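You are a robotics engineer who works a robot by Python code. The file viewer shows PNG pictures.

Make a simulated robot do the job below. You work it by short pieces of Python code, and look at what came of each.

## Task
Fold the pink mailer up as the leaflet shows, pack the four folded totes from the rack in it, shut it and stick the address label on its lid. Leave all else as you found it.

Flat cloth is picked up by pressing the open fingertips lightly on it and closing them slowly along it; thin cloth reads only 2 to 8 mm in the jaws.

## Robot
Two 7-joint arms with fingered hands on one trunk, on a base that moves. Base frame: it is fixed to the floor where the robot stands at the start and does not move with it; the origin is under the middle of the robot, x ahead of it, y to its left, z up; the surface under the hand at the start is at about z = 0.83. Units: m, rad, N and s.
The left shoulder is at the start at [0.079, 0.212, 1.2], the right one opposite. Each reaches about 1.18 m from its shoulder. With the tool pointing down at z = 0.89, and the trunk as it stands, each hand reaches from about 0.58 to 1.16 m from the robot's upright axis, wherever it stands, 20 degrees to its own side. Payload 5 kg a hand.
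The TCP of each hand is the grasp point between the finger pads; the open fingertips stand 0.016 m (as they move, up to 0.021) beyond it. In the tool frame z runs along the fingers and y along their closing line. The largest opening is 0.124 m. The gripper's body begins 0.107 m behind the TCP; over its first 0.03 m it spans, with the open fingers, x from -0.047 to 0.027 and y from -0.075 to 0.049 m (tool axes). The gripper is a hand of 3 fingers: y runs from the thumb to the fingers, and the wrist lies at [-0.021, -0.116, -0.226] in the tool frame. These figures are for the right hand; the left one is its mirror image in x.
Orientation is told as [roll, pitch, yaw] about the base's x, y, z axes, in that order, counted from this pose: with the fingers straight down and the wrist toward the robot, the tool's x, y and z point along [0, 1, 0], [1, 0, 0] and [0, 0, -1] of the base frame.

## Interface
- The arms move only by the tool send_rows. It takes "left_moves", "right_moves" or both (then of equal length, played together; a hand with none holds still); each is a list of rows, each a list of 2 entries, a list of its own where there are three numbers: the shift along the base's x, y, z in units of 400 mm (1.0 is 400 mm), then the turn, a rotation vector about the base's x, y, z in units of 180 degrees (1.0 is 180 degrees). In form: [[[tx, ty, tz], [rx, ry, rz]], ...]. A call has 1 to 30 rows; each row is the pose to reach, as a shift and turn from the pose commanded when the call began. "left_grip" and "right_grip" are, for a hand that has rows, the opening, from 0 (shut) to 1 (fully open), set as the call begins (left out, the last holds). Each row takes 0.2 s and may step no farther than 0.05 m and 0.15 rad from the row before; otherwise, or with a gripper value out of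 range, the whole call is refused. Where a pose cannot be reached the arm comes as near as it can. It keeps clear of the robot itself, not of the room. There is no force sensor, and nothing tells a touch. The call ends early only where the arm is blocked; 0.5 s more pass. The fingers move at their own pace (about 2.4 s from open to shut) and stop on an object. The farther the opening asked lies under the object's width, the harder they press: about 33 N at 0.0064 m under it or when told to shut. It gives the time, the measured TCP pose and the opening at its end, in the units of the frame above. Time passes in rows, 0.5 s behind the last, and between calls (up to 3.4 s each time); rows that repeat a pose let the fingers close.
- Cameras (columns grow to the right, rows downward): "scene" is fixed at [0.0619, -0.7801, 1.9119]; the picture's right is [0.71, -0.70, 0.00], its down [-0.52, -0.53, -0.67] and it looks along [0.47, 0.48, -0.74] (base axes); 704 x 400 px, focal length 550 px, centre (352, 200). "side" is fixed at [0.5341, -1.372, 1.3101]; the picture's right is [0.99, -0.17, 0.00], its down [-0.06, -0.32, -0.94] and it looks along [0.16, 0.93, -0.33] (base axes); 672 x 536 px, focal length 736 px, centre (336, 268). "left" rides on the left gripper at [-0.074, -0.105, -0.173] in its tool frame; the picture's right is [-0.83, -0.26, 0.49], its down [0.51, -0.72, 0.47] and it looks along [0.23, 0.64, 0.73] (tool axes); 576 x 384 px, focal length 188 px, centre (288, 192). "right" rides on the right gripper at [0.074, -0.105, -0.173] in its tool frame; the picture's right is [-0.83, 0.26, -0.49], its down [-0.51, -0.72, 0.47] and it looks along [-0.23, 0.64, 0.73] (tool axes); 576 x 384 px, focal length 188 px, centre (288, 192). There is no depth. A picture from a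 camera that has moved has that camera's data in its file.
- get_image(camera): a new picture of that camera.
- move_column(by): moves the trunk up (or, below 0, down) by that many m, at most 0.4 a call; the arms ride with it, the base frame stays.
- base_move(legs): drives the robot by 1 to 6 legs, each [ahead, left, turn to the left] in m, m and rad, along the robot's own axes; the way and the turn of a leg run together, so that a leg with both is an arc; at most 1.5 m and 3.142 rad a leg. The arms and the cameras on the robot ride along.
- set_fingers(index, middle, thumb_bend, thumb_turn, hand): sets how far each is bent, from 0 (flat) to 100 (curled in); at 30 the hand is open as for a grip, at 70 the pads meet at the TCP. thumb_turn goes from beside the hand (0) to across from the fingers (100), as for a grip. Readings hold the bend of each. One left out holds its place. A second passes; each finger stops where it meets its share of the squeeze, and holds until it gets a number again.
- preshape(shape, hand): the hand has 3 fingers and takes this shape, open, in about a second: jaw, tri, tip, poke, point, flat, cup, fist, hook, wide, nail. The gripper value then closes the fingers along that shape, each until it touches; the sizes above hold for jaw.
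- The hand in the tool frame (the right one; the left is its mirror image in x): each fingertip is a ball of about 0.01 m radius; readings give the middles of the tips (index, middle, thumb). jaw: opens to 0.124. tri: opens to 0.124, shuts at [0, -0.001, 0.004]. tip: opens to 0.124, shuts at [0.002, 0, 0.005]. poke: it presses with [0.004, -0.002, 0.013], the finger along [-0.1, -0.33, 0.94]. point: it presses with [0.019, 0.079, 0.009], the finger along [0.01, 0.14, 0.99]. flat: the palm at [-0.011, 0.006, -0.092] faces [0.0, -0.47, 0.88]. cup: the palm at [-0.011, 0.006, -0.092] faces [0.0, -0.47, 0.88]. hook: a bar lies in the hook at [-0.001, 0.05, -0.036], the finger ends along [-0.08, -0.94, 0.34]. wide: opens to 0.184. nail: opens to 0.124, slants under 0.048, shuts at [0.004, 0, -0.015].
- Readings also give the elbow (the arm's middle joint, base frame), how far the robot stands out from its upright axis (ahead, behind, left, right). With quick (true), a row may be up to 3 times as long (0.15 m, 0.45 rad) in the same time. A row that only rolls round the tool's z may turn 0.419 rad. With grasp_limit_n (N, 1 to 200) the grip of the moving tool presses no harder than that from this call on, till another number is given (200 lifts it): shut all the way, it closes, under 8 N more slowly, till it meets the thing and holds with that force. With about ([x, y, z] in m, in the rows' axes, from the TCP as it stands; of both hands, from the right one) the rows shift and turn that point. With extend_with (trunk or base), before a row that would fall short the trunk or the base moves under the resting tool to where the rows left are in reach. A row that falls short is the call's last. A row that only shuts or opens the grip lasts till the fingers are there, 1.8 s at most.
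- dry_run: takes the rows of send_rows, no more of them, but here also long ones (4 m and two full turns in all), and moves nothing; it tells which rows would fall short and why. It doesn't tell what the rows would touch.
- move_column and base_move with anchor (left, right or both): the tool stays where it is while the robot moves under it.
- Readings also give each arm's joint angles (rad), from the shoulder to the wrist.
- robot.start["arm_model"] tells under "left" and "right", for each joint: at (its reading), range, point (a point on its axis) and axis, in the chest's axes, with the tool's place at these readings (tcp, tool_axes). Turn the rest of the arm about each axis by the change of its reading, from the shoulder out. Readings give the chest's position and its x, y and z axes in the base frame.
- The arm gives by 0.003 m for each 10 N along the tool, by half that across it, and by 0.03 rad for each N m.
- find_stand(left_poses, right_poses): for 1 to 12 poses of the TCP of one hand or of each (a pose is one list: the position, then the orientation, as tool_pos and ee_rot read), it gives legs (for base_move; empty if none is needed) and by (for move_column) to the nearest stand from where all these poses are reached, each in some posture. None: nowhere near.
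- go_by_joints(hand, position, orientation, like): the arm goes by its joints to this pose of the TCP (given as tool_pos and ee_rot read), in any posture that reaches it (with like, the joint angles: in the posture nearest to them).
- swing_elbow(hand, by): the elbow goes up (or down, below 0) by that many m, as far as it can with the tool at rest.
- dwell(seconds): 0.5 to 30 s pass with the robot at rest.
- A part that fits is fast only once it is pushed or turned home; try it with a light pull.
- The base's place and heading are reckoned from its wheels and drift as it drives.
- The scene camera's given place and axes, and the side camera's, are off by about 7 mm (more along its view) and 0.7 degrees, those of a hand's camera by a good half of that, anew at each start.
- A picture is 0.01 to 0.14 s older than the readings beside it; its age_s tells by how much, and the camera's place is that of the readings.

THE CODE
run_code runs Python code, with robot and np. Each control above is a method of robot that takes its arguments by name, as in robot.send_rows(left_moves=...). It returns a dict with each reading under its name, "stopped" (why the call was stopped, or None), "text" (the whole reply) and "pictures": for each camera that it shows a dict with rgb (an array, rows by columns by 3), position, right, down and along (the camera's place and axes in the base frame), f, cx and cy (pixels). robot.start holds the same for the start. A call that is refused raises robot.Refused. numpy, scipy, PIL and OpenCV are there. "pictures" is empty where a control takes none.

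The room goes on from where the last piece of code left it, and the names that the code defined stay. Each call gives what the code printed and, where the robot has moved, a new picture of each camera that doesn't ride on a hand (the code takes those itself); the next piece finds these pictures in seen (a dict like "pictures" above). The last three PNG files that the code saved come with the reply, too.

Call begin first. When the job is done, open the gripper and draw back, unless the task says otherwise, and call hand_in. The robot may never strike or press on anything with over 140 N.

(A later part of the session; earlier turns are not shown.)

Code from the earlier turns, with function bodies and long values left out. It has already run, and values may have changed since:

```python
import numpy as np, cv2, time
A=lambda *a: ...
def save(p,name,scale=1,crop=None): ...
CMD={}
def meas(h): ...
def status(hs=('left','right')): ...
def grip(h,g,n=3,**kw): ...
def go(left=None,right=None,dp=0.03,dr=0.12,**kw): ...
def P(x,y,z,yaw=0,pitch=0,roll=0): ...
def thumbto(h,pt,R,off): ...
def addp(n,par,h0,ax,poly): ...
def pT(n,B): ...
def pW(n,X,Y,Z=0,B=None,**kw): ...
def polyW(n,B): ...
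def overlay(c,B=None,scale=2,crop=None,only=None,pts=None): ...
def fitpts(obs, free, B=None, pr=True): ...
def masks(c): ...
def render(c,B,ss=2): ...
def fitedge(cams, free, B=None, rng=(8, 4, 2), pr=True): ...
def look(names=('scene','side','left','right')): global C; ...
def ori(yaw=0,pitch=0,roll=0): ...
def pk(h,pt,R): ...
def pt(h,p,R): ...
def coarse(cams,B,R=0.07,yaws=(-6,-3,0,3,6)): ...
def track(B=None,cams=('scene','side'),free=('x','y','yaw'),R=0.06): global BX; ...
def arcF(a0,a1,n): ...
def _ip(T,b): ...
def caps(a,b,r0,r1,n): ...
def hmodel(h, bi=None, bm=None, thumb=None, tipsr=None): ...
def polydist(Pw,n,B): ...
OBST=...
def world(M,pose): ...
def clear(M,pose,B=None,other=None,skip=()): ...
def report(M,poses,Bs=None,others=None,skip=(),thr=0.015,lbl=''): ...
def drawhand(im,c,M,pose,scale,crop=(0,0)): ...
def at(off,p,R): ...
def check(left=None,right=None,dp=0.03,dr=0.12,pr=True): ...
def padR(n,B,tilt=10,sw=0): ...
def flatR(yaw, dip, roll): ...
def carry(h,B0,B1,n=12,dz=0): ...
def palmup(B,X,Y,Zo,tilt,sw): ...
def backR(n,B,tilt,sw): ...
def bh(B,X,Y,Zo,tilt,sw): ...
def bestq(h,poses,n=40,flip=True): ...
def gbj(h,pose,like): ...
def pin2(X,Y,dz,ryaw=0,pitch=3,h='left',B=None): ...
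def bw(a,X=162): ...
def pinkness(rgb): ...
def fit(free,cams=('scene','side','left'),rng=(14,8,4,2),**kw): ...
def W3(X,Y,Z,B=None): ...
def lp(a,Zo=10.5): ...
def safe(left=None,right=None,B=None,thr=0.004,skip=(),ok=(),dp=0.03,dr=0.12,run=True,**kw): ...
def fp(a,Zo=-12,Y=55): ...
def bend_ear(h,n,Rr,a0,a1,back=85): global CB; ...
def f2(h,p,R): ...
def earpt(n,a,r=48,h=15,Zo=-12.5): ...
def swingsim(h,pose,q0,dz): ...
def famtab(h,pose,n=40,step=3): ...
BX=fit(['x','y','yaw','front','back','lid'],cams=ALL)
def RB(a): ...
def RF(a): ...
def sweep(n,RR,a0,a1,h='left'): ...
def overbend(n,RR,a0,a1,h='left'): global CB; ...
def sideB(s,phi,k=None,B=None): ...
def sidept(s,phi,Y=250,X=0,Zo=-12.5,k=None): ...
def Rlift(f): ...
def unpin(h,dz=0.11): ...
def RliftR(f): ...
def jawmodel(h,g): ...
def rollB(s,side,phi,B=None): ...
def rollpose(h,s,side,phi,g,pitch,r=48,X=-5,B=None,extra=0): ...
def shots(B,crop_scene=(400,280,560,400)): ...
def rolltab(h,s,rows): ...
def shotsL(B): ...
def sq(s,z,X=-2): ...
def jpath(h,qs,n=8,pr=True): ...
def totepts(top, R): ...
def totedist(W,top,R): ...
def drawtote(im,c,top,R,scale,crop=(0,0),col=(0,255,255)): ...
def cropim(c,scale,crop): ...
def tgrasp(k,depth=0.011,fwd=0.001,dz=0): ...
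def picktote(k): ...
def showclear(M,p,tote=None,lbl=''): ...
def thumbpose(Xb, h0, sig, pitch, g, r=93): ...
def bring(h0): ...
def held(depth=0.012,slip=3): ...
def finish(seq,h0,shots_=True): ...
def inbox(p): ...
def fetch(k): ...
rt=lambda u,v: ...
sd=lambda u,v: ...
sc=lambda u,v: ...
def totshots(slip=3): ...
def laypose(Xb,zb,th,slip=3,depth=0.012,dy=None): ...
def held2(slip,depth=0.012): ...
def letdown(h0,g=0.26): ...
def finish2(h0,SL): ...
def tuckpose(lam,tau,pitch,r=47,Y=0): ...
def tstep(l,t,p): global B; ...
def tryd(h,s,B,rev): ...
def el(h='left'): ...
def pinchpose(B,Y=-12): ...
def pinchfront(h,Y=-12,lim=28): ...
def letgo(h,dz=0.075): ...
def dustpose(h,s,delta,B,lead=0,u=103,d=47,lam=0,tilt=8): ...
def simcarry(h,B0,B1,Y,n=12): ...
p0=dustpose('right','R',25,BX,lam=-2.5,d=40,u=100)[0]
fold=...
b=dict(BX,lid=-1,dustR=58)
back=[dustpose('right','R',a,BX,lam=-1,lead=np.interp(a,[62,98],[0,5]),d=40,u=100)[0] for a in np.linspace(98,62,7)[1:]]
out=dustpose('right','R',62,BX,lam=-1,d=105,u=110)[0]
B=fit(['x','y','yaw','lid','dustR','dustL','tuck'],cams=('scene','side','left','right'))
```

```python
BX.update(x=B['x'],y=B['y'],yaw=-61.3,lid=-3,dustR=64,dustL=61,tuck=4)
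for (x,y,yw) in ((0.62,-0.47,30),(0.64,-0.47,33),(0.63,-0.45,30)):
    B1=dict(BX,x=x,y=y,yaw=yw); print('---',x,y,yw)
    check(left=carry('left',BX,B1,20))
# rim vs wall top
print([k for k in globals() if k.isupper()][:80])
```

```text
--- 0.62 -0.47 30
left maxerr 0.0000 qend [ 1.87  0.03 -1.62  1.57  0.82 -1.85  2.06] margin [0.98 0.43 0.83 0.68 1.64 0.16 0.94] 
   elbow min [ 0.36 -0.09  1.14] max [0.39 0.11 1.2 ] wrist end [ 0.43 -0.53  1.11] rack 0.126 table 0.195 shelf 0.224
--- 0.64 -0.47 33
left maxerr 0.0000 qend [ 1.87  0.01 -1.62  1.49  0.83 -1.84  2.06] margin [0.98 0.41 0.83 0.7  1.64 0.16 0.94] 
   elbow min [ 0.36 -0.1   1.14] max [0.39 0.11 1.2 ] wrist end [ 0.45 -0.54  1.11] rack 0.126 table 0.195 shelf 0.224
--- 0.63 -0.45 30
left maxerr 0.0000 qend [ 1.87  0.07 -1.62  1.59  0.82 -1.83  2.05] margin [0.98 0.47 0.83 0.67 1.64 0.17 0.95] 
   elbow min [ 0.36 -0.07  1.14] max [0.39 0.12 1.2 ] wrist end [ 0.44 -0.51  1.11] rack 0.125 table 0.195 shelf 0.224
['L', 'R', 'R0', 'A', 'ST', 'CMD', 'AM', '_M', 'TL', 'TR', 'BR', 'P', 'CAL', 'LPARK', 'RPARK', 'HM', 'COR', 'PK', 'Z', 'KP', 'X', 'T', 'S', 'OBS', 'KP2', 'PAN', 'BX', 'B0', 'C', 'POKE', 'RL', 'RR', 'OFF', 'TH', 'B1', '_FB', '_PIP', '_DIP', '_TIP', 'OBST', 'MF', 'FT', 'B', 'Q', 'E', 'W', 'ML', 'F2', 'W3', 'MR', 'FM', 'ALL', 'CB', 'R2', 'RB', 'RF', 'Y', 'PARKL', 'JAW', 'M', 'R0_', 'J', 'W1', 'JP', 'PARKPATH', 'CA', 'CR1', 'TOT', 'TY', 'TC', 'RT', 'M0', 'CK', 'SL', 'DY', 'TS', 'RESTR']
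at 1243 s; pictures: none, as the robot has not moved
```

```python
B1=dict(BX,x=0.635,y=-0.465,yaw=32)
path=carry('left',BX,B1,22)
ML=hmodel('left'); MR=hmodel('right')
print('other',min(clear(ML,pz,B1,(MR,meas('right')))['other'][0] for pz in path))
print([ (k,round(v[0],3)) for t in np.linspace(0,1,8) for k,v in clear(MR,meas('right'),{k:BX[k]+(B1[k]-BX[k])*t for k in BX}).items() if v[0]<0.06])
go(left=path,dp=0.01,dr=0.07,hold=1)
BX.update(B1)
letgo('left')
look(); B=fit(['x','y','yaw','lid','dustR','dustL'],cams=('scene','side','left','right')); BX.update(B)
status()
save(overlay(C['scene'],B,3,(340,150,580,390)),'a'); save(overlay(C['side'],B,2,(60,60,500,480)),'b'); save(overlay(C['right'],B,2),'c')
```

```text
other 0.09484285534120351
[]
{'x': 0.6306, 'y': -0.4674, 'yaw': 31.1798, 'lid': -3.6255, 'dustR': 68.8122, 'dustL': 88.2691} n 640 med 0.3
left p [ 0.5575 -0.4832  0.961 ] rpy [ 0.   0.3 35.4] err mm [ 3.5 -1.7  1.5] deg [-0.2  0.2  0.2] gap 0.035 bend [59.0, 59.0, 59.0, 100.0]
    q [2.03, 0.026, -1.644, 1.543, 1.002, -1.834, 2.084] elbow [0.3919, -0.095, 1.2208]
right p [ 0.4411 -0.7519  1.0815] rpy [ 0.3  0.3 50.2] err mm [ 1.1 -1.9  1.5] deg [-0.1  0.4  0.2] gap 0.0324 bend [58.0, 59.0, 59.0, 100.0]
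    q [1.808, 1.538, -1.162, 1.888, 1.948, -1.178, -0.567] elbow [-0.0377, -0.9702, 1.2362]
at 1256 s; pictures: scene, side, a.png, b.png, c.png
```

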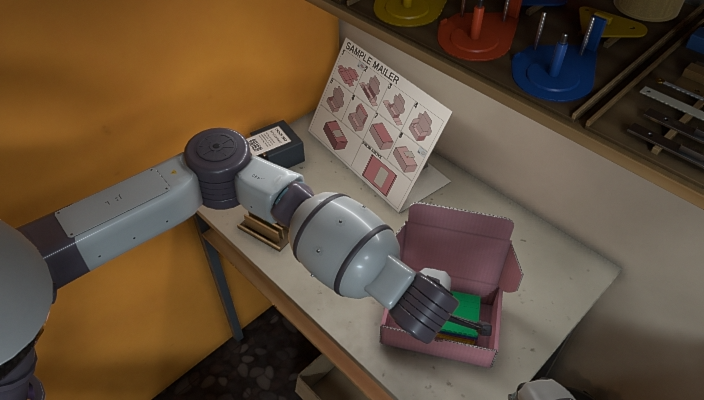

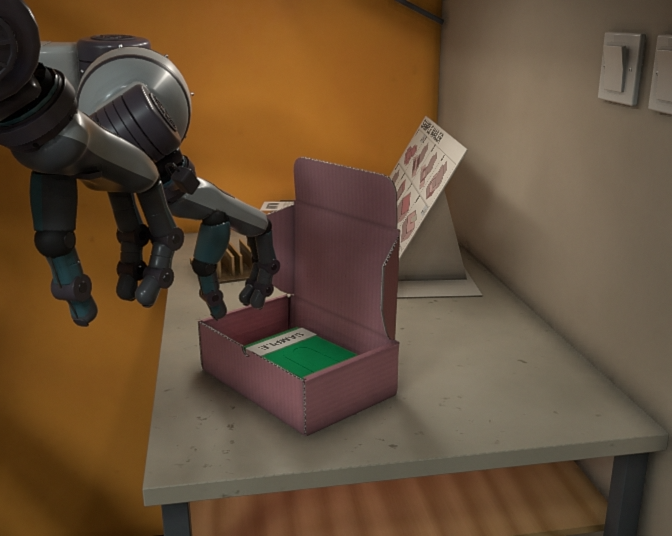

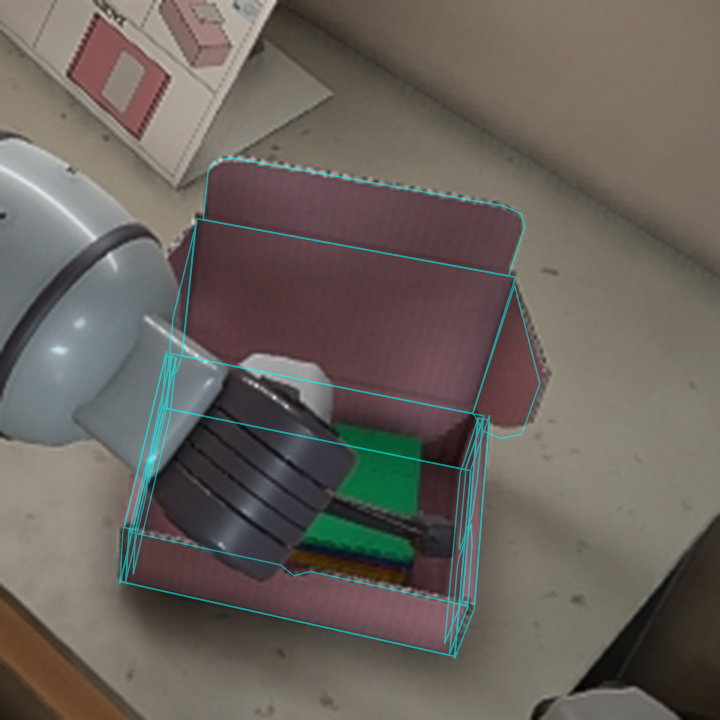

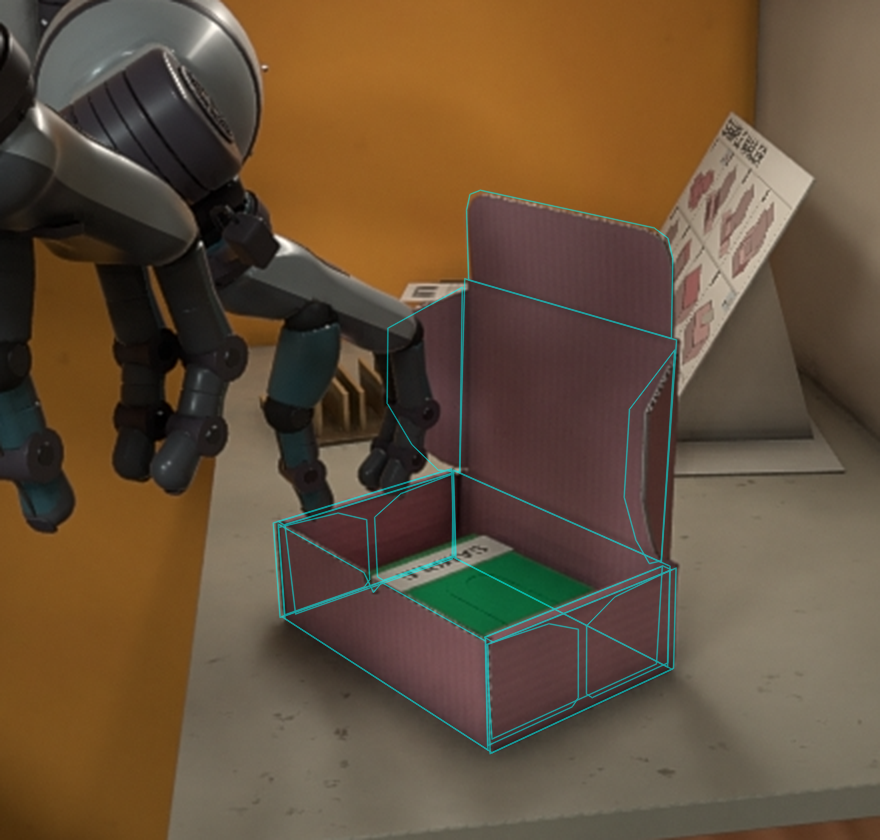

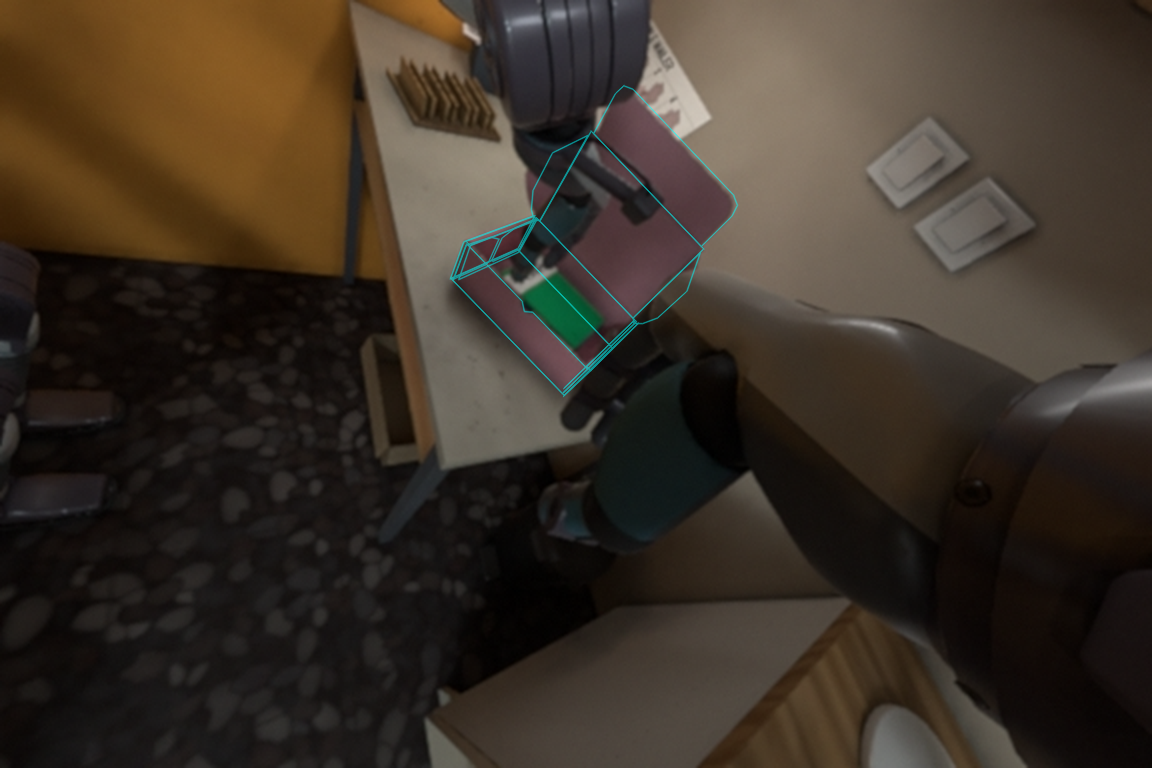

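```python
BX.update(dustL=61,dustR=62,lid=-3.3)
def sidepinch(B,X=-35,Z=54):
    Rb,tb=pT('base',B); return (Rb@A(X,114,Z)/1000+tb, ori(B['yaw']-90,0))
sp=sidepinch(BX); print(sp[0],inbox(sp[0]))
upL=(sp[0]+A(0,0,0.085),sp[1])
safe(left=[upL,sp],run=False,thr=0.002)
seq=[(-1,2,-20),(5,9,-35),(9,18,-48),(10,30,-56),(10,45,-64),(10,60,-73),(9,75,-81),(8,88,-88),(7,100,-95)]
ML0=jawmodel('left',0.05)[0]; MR0=jawmodel('right',0)[0]
tp=[]
for s in seq:
    pz,b=tuckpose(*s,r=50); tp.append(pz)
    print(s,inbox(pz[0]).round(),{k:(round(v[0]*1000),str(v[1])) for k,v in clear(MR0,pz,b,(ML0,sp)).items() if v[0]<0.04})
p0=tuckpose(-3.3,4,-15,r=50)[0]
check(right=[P(0.5,-0.66,1.15,35,-10,0),(p0[0]+A(0,0,0.045),p0[1]),p0]+tp)
```

```text
[ 0.5417 -0.388   0.886 ] [-35. 114.  54.]
left sideL 11(t2@28); stripL 12(t2@28)
left maxerr 0.0000 qend [ 1.99  0.5  -1.75  1.79  1.23 -0.76  0.39] margin [0.88 0.47 0.82 0.65 1.51 0.23 0.99] 
   elbow min [ 0.35 -0.07  1.2 ] max [0.39 0.14 1.25] wrist end [ 0.5  -0.28  1.11] rack 0.132 table 0.197 shelf 0.160
(-1, 2, -20) [ 78.   2. 276.] {'lid': (37, 'ttip'), 'tuck': (-1, 'itip')}
(5, 9, -35) [ 50.   2. 274.] {'lid': (36, 'ttip'), 'tuck': (-1, 'itip')}
(9, 18, -48) [ 28.   2. 268.] {'lid': (36, 'ttip'), 'tuck': (-1, 'itip')}
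(10, 30, -56) [ 16.   2. 261.] {'lid': (38, 'ttip'), 'tuck': (-1, 'itip')}
(10, 45, -64) [  7.   2. 252.] {'lid': (39, 'ttip'), 'tuck': (-1, 'itip')}
(10, 60, -73) [  0.   2. 239.] {'tuck': (-1, 'itip')}
(9, 75, -81) [ -0.   2. 228.] {'lid': (40, 'mtip'), 'tuck': (-1, 'ttip')}
(8, 88, -88) [  2.   2. 217.] {'lid': (39, 'mtip'), 'tuck': (-1, 'ttip')}
(7, 100, -95) [  6.   2. 207.] {'lid': (38, 'mtip'), 'tuck': (-1, 'ttip'), 'table': (19, 'wrist')}
right maxerr 0.0001 qend [ 0.68  0.36 -0.13  1.74 -0.15  0.52  0.74] margin [1.01 0.76 1.34 0.49 0.95 0.88 2.03] 
   elbow min [-0.03 -0.97  0.8 ] max [ 0.26 -0.66  1.24] wrist end [ 0.46 -0.59  0.9 ] rack 0.438 table -0.014 shelf 0.002
   counter 0.158
at 1256 s; pictures: none, as the robot has not moved
```

```python
print(OBST['shelf'])
seq=[(0,4,-25),(5,10,-37),(9,18,-48),(10,30,-56),(10,45,-64),(10,60,-72),(9,75,-78),(7,88,-82),(5,100,-84)]
tp=[tuckpose(*s,r=50)[0] for s in seq]
for pit in (-20,-25,-30):
    p0=tuckpose(-3.3,4,pit,r=50)[0]
    pre=(p0[0]+A(0,0,0.042),p0[1])
    print(pit,p0[0]); check(right=[P(0.52,-0.64,1.15,35,pit,0),pre,p0]+tp)
    M,ty=jawmodel('right',0.3)
    print({k:(round(v[0]*1000),str(v[1])) for k,v in clear(M,p0,BX,(ML0,sp)).items() if v[0]<0.04},{k:(round(v[0]*1000),str(v[1])) for k,v in clear(M,pre,BX,(ML0,sp)).items() if v[0]<0.04})
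```

```text
((0.62, -1, 1.41), (1.06, 0.31, 1.6))
-20 [ 0.7016 -0.4222  1.108 ]
right maxerr 0.0001 qend [ 0.7   0.5  -0.21  1.84 -0.18  0.28  0.85] margin [1.03 0.91 1.33 0.48 0.93 0.91 2.  ] 
   elbow min [-0.04 -0.97  0.83] max [ 0.25 -0.72  1.24] wrist end [ 0.45 -0.6   0.95] rack 0.448 table 0.030 shelf 0.025
   counter 0.156
{'lid': (38, 'ttip'), 'tuck': (16, 'itip')} {'tuck': (19, 'ttip')}
-25 [ 0.7013 -0.4223  1.1079]
right maxerr 0.0001 qend [ 0.7   0.5  -0.2   1.84 -0.2   0.28  0.86] margin [1.06 0.9  1.33 0.46 0.92 0.92 1.99] 
   elbow min [-0.04 -0.97  0.83] max [ 0.24 -0.72  1.24] wrist end [ 0.45 -0.6   0.95] rack 0.448 table 0.030 shelf 0.046
   counter 0.155
{'lid': (35, 'ttip'), 'tuck': (15, 'itip')} {'tuck': (18, 'ttip')}
-30 [ 0.701  -0.4225  1.1077]
right maxerr 0.0001 qend [ 0.7   0.5  -0.2   1.84 -0.22  0.28  0.87] margin [1.1  0.9  1.32 0.44 0.9  0.94 1.97] 
   elbow min [-0.05 -0.97  0.83] max [ 0.22 -0.72  1.24] wrist end [ 0.45 -0.6   0.95] rack 0.448 table 0.030 shelf 0.067
   counter 0.154
{'lid': (33, 'ttip'), 'tuck': (14, 'itip')} {'tuck': (16, 'ttip')}
at 1256 s; pictures: none, as the robot has not moved
```

```python
grip('left',0.33)
safe(left=[upL],dp=0.02,hold=1)
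safe(left=[sp],dp=0.012,hold=1,thr=0.002)
grip('left',0,grasp_limit_n=30)
grip('right',0.3)
look(); B=fit(['x','y','yaw','lid'],cams=('scene','side','left','right')); BX.update(B)
p0=tuckpose(BX['lid'],4,-25,r=48)[0]; pre=(p0[0]+A(0,0,0.044),p0[1])
safe(right=[P(0.52,-0.64,1.15,35,-25,0),pre],dp=0.025,hold=1)
status()
look(); B=fit(['x','y','yaw','lid'],cams=('scene','side','left','right')); BX.update(B)
save(overlay(C['scene'],B,3,(340,130,580,390)),'a'); save(overlay(C['side'],B,2,(60,30,500,480)),'b'); save(overlay(C['right'],B,2),'c')
```

```text
left all clear
left all clear
{'x': 0.6258, 'y': -0.4717, 'yaw': 28.735, 'lid': -3.6408} n 663 med 0.38
right all clear
left p [ 0.5422 -0.3889  0.8864] rpy [ -0.2  -0.1 -58.7] err mm [ 0.5 -0.9  0.4] deg [-0.2  0.2  0.1] gap 0.004 bend [70.0, 70.0, 66.0, 100.0]
    q [1.979, 0.504, -1.73, 1.784, 1.236, -0.777, 0.386] elbow [0.3471, 0.1285, 1.1915]
right p [ 0.7005 -0.4301  1.1502] rpy [  0.3 -24.7  29. ] err mm [ 1.2 -1.   0.4] deg [0.1 0.4 0.4] gap 0.0346 bend [58.0, 58.0, 59.0, 100.0]
    q [1.904, 0.908, -1.21, 1.796, 1.105, -0.826, 0.478] elbow [0.2309, -0.8509, 1.1956]
{'x': 0.629, 'y': -0.47, 'yaw': 29.5372, 'lid': -3.7557} n 415 med 0.47
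at 1271 s; pictures: scene, side, a.png, b.png, c.png
```

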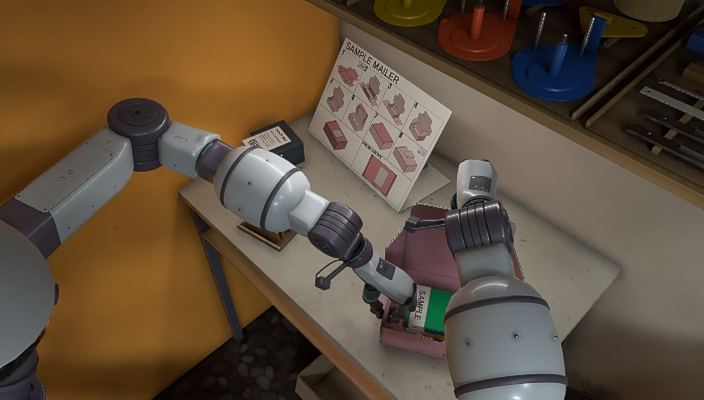

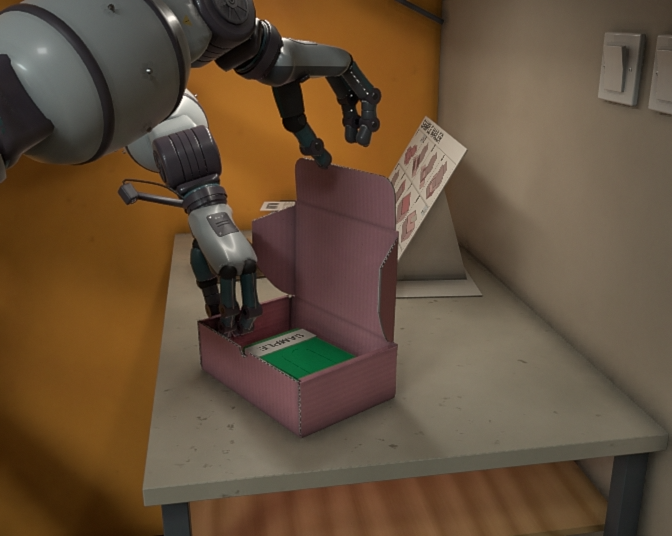

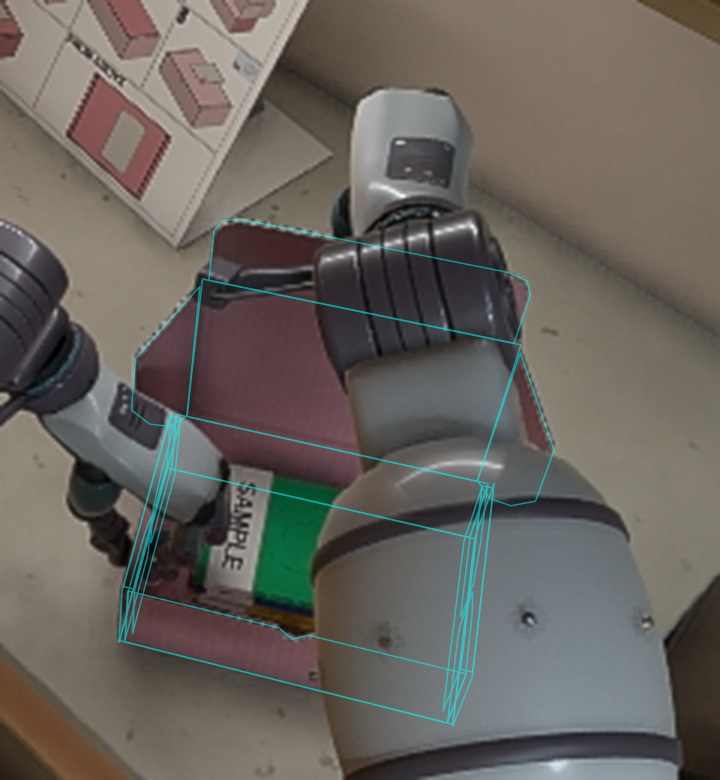

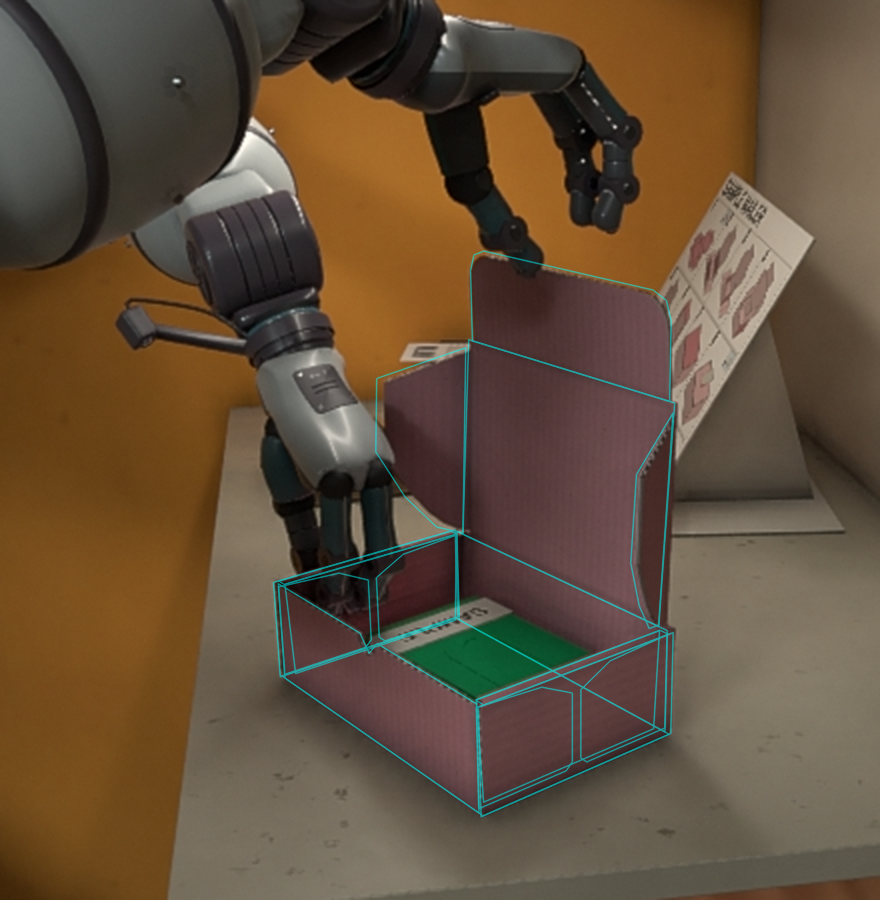

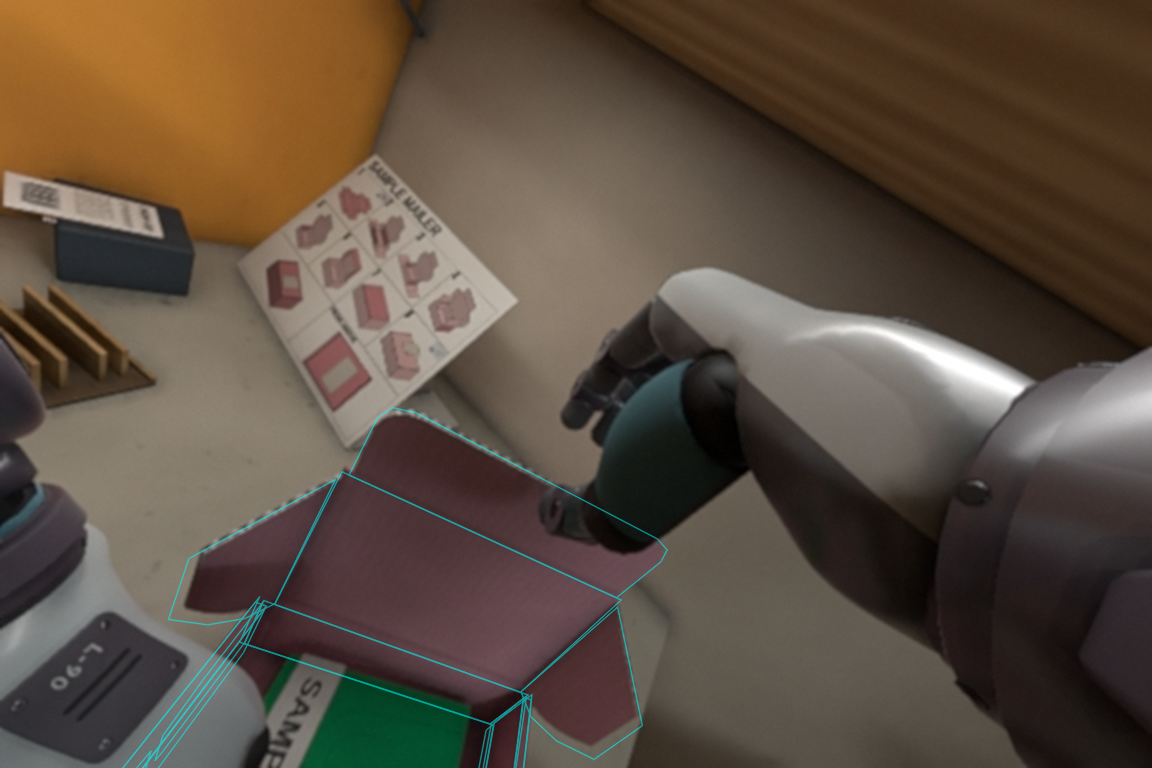

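```python
CL2=dict(C)
p0=tuckpose(BX['lid'],4,-25,r=47)[0]
safe(right=[p0],dp=0.012,hold=1)
grip('right',0,grasp_limit_n=200)
status()
seq=[(0,4,-28),(4,10,-38),(8,18,-48),(9,30,-56),(9,45,-64),(9,60,-72),(8,75,-78),(7,88,-82),(5,100,-84)]
tp=[tuckpose(*s,r=47)[0] for s in seq]
go(right=tp[:4],dp=0.008,dr=0.06,hold=1)
status()
look(); b=dict(BX,lid=9,tuck=30)
save(overlay(C['scene'],b,3,(340,130,580,390)),'a'); save(overlay(C['side'],b,2,(60,30,500,480)),'b'); save(overlay(C['right'],b,2),'c')
```

```text
right all clear
left p [ 0.5423 -0.389   0.8871] rpy [ -0.2   0.1 -58.7] err mm [ 0.6 -1.   1.1] deg [-0.1  0.2  0.1] gap 0.0038 bend [70.0, 71.0, 66.0, 100.0]
    q [1.981, 0.504, -1.73, 1.782, 1.239, -0.778, 0.382] elbow [0.3471, 0.1285, 1.1915]
right p [ 0.7023 -0.4254  1.1051] rpy [  0.4 -24.4  29.5] err mm [0.1 0.8 0.3] deg [0.  0.7 0.1] gap 0.0004 bend [70.0, 71.0, 69.0, 100.0]
    q [1.84, 0.902, -1.216, 1.796, 1.054, -0.777, 0.485] elbow [0.2313, -0.8475, 1.1726]
left p [ 0.5419 -0.389   0.8869] rpy [ -0.2   0.1 -58.8] err mm [ 0.2 -1.   0.9] deg [-0.1  0.2 -0. ] gap 0.0038 bend [70.0, 71.0, 66.0, 100.0]
    q [1.979, 0.503, -1.73, 1.782, 1.239, -0.777, 0.382] elbow [0.3471, 0.1285, 1.1915]
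right p [ 0.6471 -0.4603  1.0917] rpy [  0.1 -55.3  29.6] err mm [ 0.8 -2.4 -0.4] deg [-0.3  0.6  0.2] gap 0.0004 bend [70.0, 71.0, 69.0, 100.0]
    q [1.211, 1.026, -0.768, 2.026, 0.173, -0.316, 1.018] elbow [0.1097, -0.8901, 1.0481]
at 1277 s; pictures: scene, side, a.png, b.png, c.png
```

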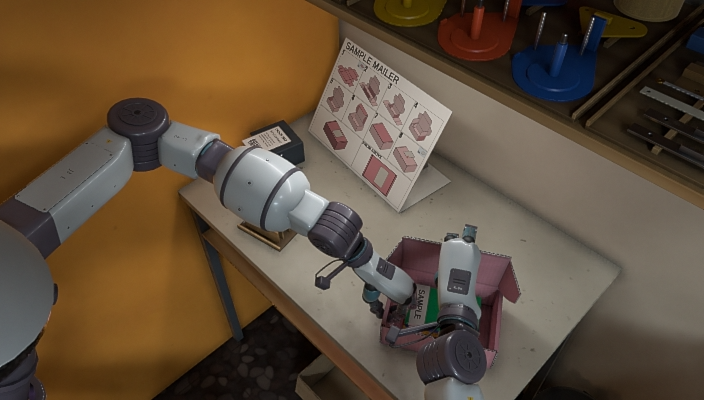

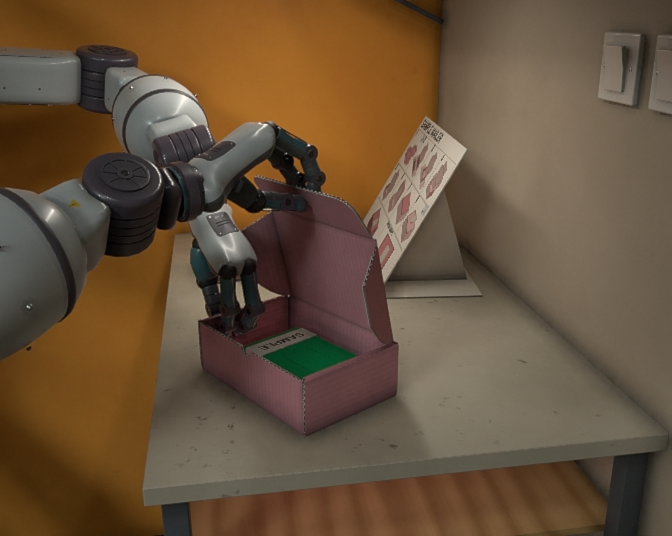

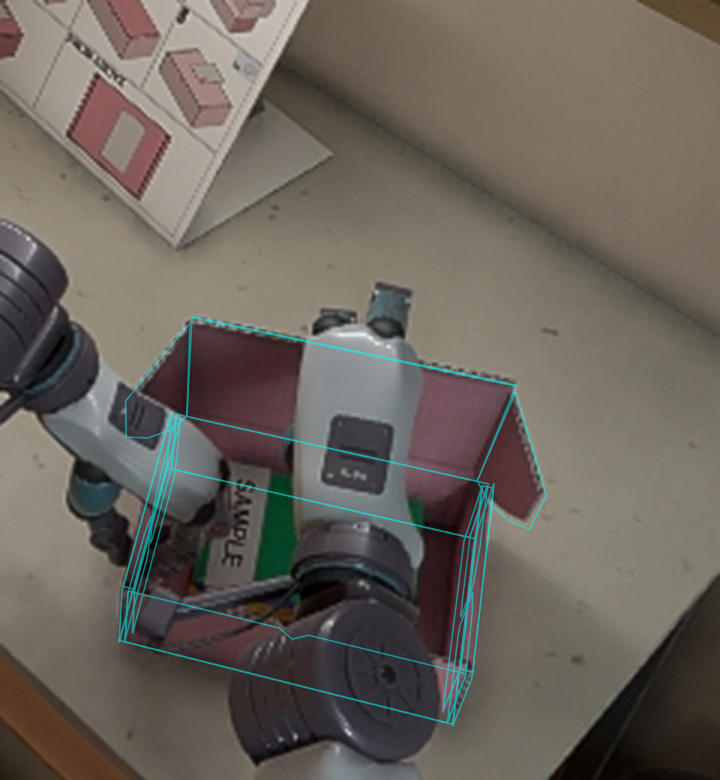

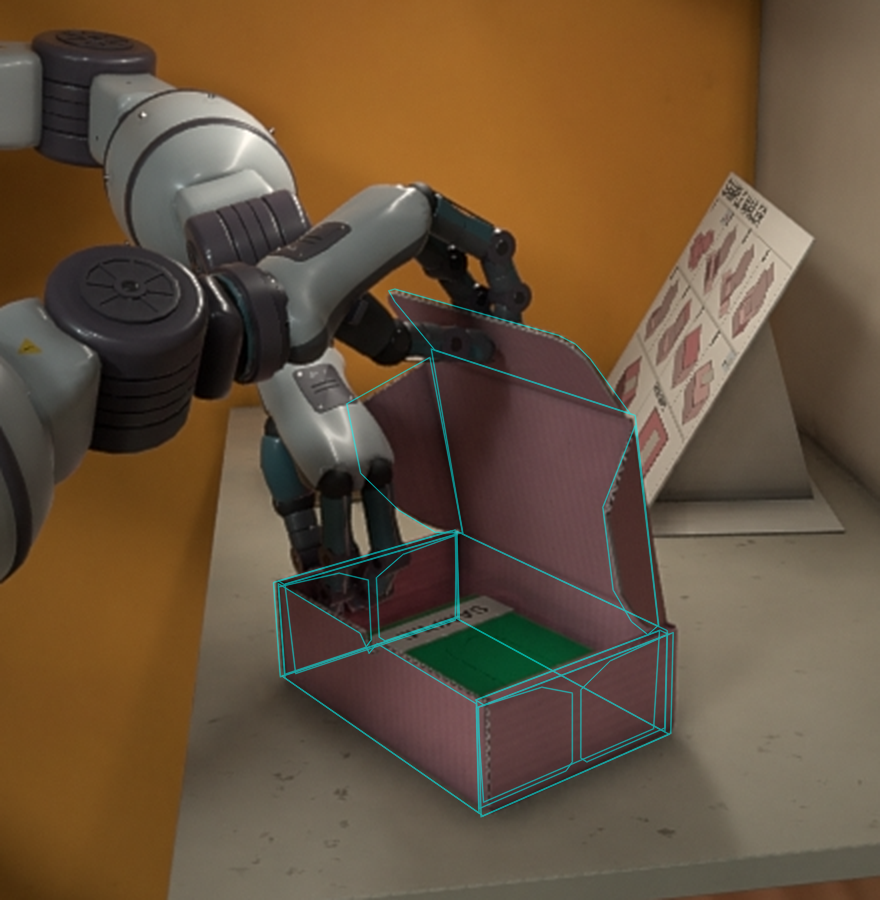

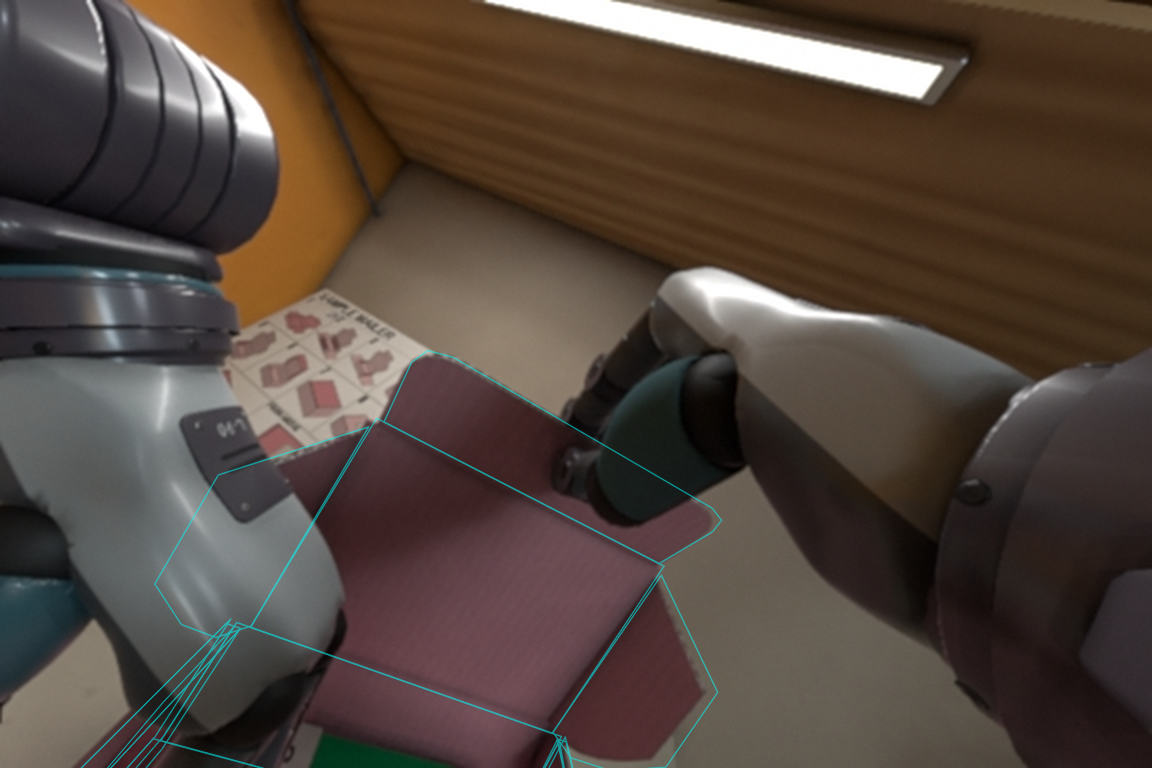

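```python
print([round(clear(hmodel('right'),pz,BX,(hmodel('left'),meas('left')))['other'][0],3) for pz in tp])
go(right=tp[4:7],dp=0.008,dr=0.06,hold=1)
status()
look(); b=dict(BX,lid=8,tuck=75)
save(overlay(C['scene'],b,3,(340,130,580,390)),'a'); save(overlay(C['side'],b,2,(60,30,500,480)),'b'); save(overlay(C['right'],b,2),'c')
```

```text
[np.float64(0.121), np.float64(0.11), np.float64(0.099), np.float64(0.09), np.float64(0.076), np.float64(0.063), np.float64(0.054), np.float64(0.048), np.float64(0.045)]
left p [ 0.542  -0.3889  0.8868] rpy [ -0.4  -0.2 -58.6] err mm [ 0.3 -0.9  0.8] deg [-0.4  0.3  0.3] gap 0.0046 bend [70.0, 71.0, 66.0, 100.0]
    q [1.977, 0.504, -1.73, 1.782, 1.236, -0.777, 0.386] elbow [0.3471, 0.1285, 1.1915]
right p [ 0.6309 -0.4669  1.0641] rpy [ -0.6 -78.1  30.7] err mm [-1.7 -1.2  3.5] deg [-0.1 -0.1  0.6] gap 0.0004 bend [70.0, 71.0, 69.0, 100.0]
    q [0.728, 0.627, -0.251, 1.939, -0.188, 0.098, 0.937] elbow [0.0403, -0.763, 0.8618]
at 1279 s; pictures: scene, side, a.png, b.png, c.png
```

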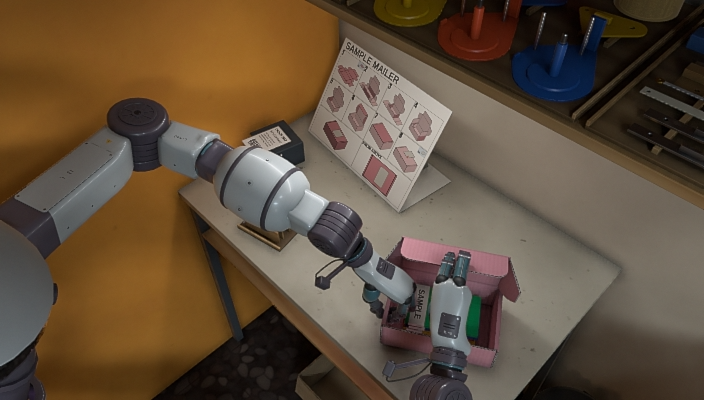

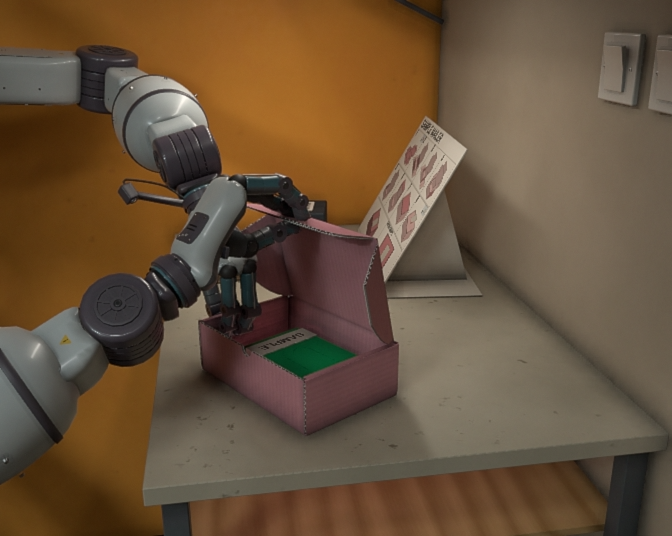

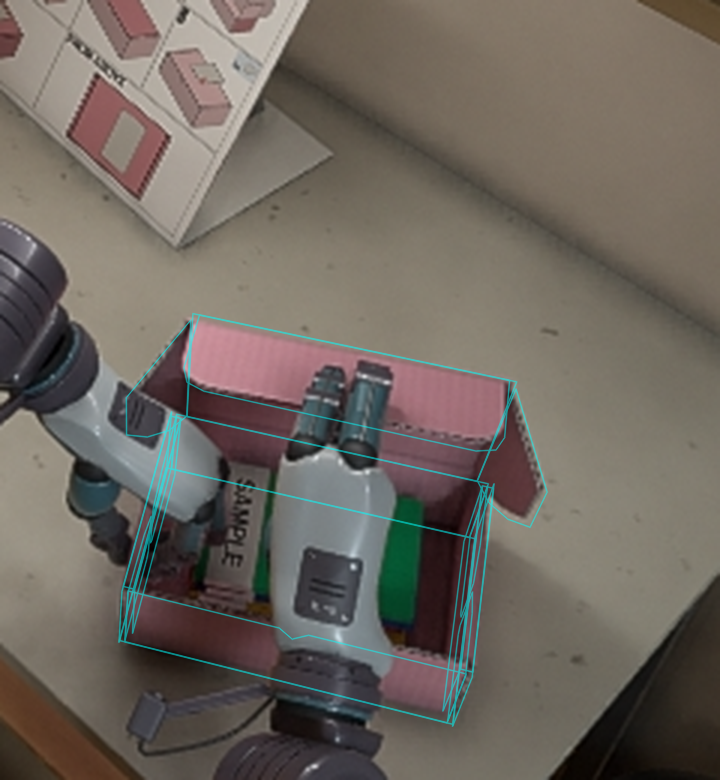

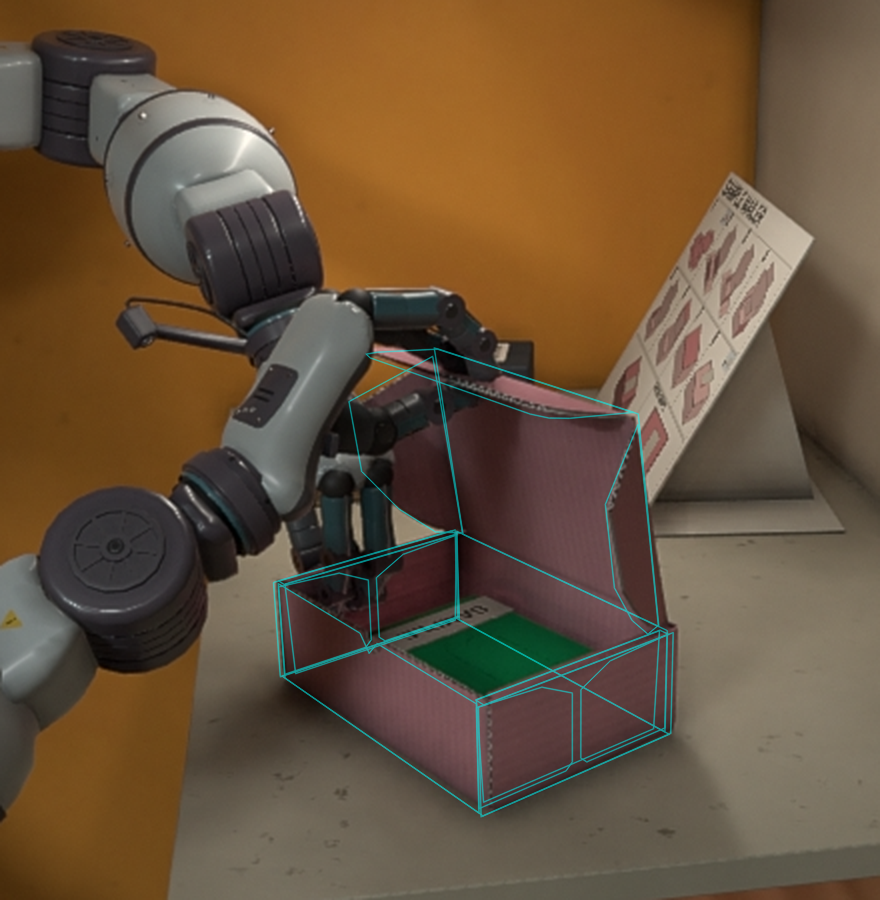

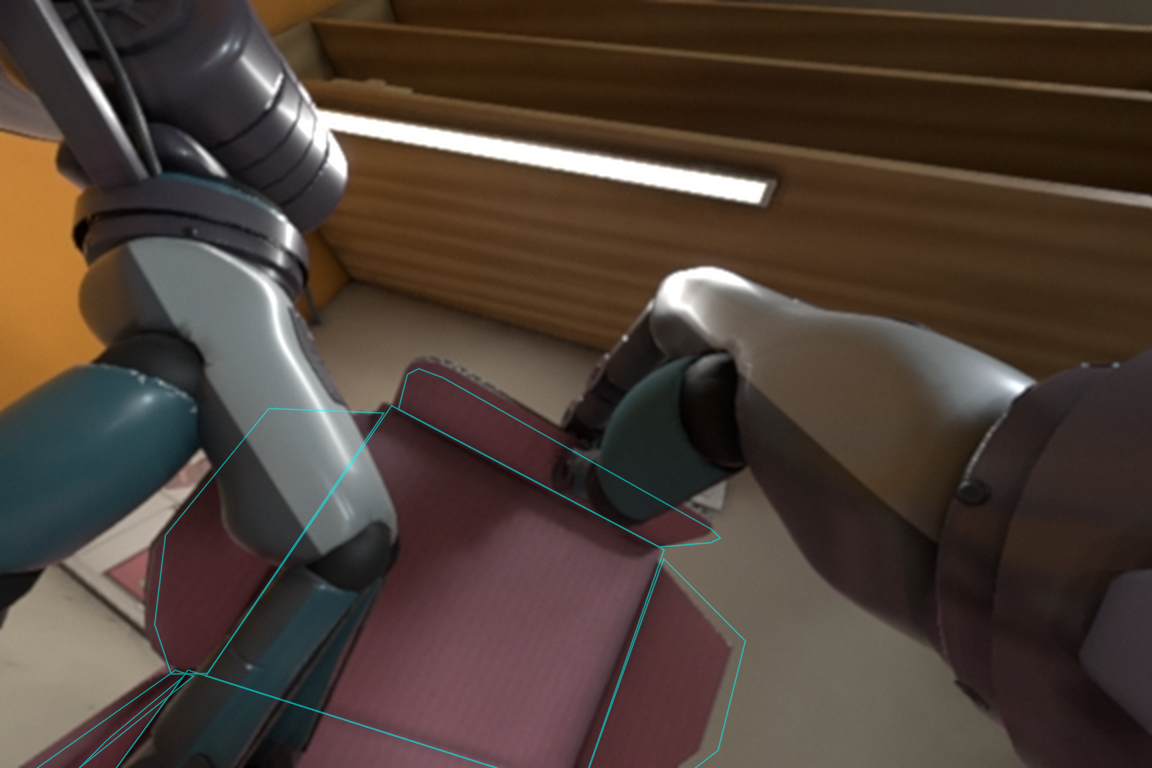

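```python
check(right=tp[7:])
go(right=tp[7:],dp=0.008,dr=0.06,hold=2)
status()
look(); B=fit(['x','y','yaw','lid','tuck'],cams=('scene','side','right'),lid=5,tuck=95)
save(overlay(C['scene'],B,3,(340,130,580,390)),'a'); save(overlay(C['side'],B,2,(60,30,500,480)),'b'); save(overlay(C['left'],B,2),'c')
```

```text
right maxerr 0.0000 qend [ 0.7   0.48 -0.19  1.85 -0.23  0.26  0.86] margin [1.85 0.88 2.36 0.62 2.63 1.75 2.11] 
   elbow min [ 0.03 -0.73  0.82] max [ 0.04 -0.71  0.83] wrist end [ 0.44 -0.6   0.95] rack 0.444 table 0.031 shelf 0.394
   counter 0.306
left p [ 0.5421 -0.3889  0.8872] rpy [ -0.4  -0.2 -58.6] err mm [ 0.4 -0.9  1.2] deg [-0.4  0.3  0.3] gap 0.0046 bend [70.0, 71.0, 66.0, 100.0]
    q [1.979, 0.503, -1.73, 1.782, 1.236, -0.777, 0.386] elbow [0.3471, 0.1285, 1.1915]
right p [ 0.6393 -0.4623  1.0474] rpy [ -0.3 -84.6  30. ] err mm [-0.7 -0.8  4.2] deg [ 0.3 -0.6  0.2] gap 0.0004 bend [70.0, 71.0, 69.0, 100.0]
    q [0.698, 0.483, -0.185, 1.852, -0.22, 0.262, 0.86] elbow [0.0384, -0.7118, 0.8227]
{'x': 0.6314, 'y': -0.4672, 'yaw': 30.9148, 'lid': 5.9255, 'tuck': 93.8791} n 426 med 0.32
at 1281 s; pictures: scene, side, a.png, b.png, c.png
```

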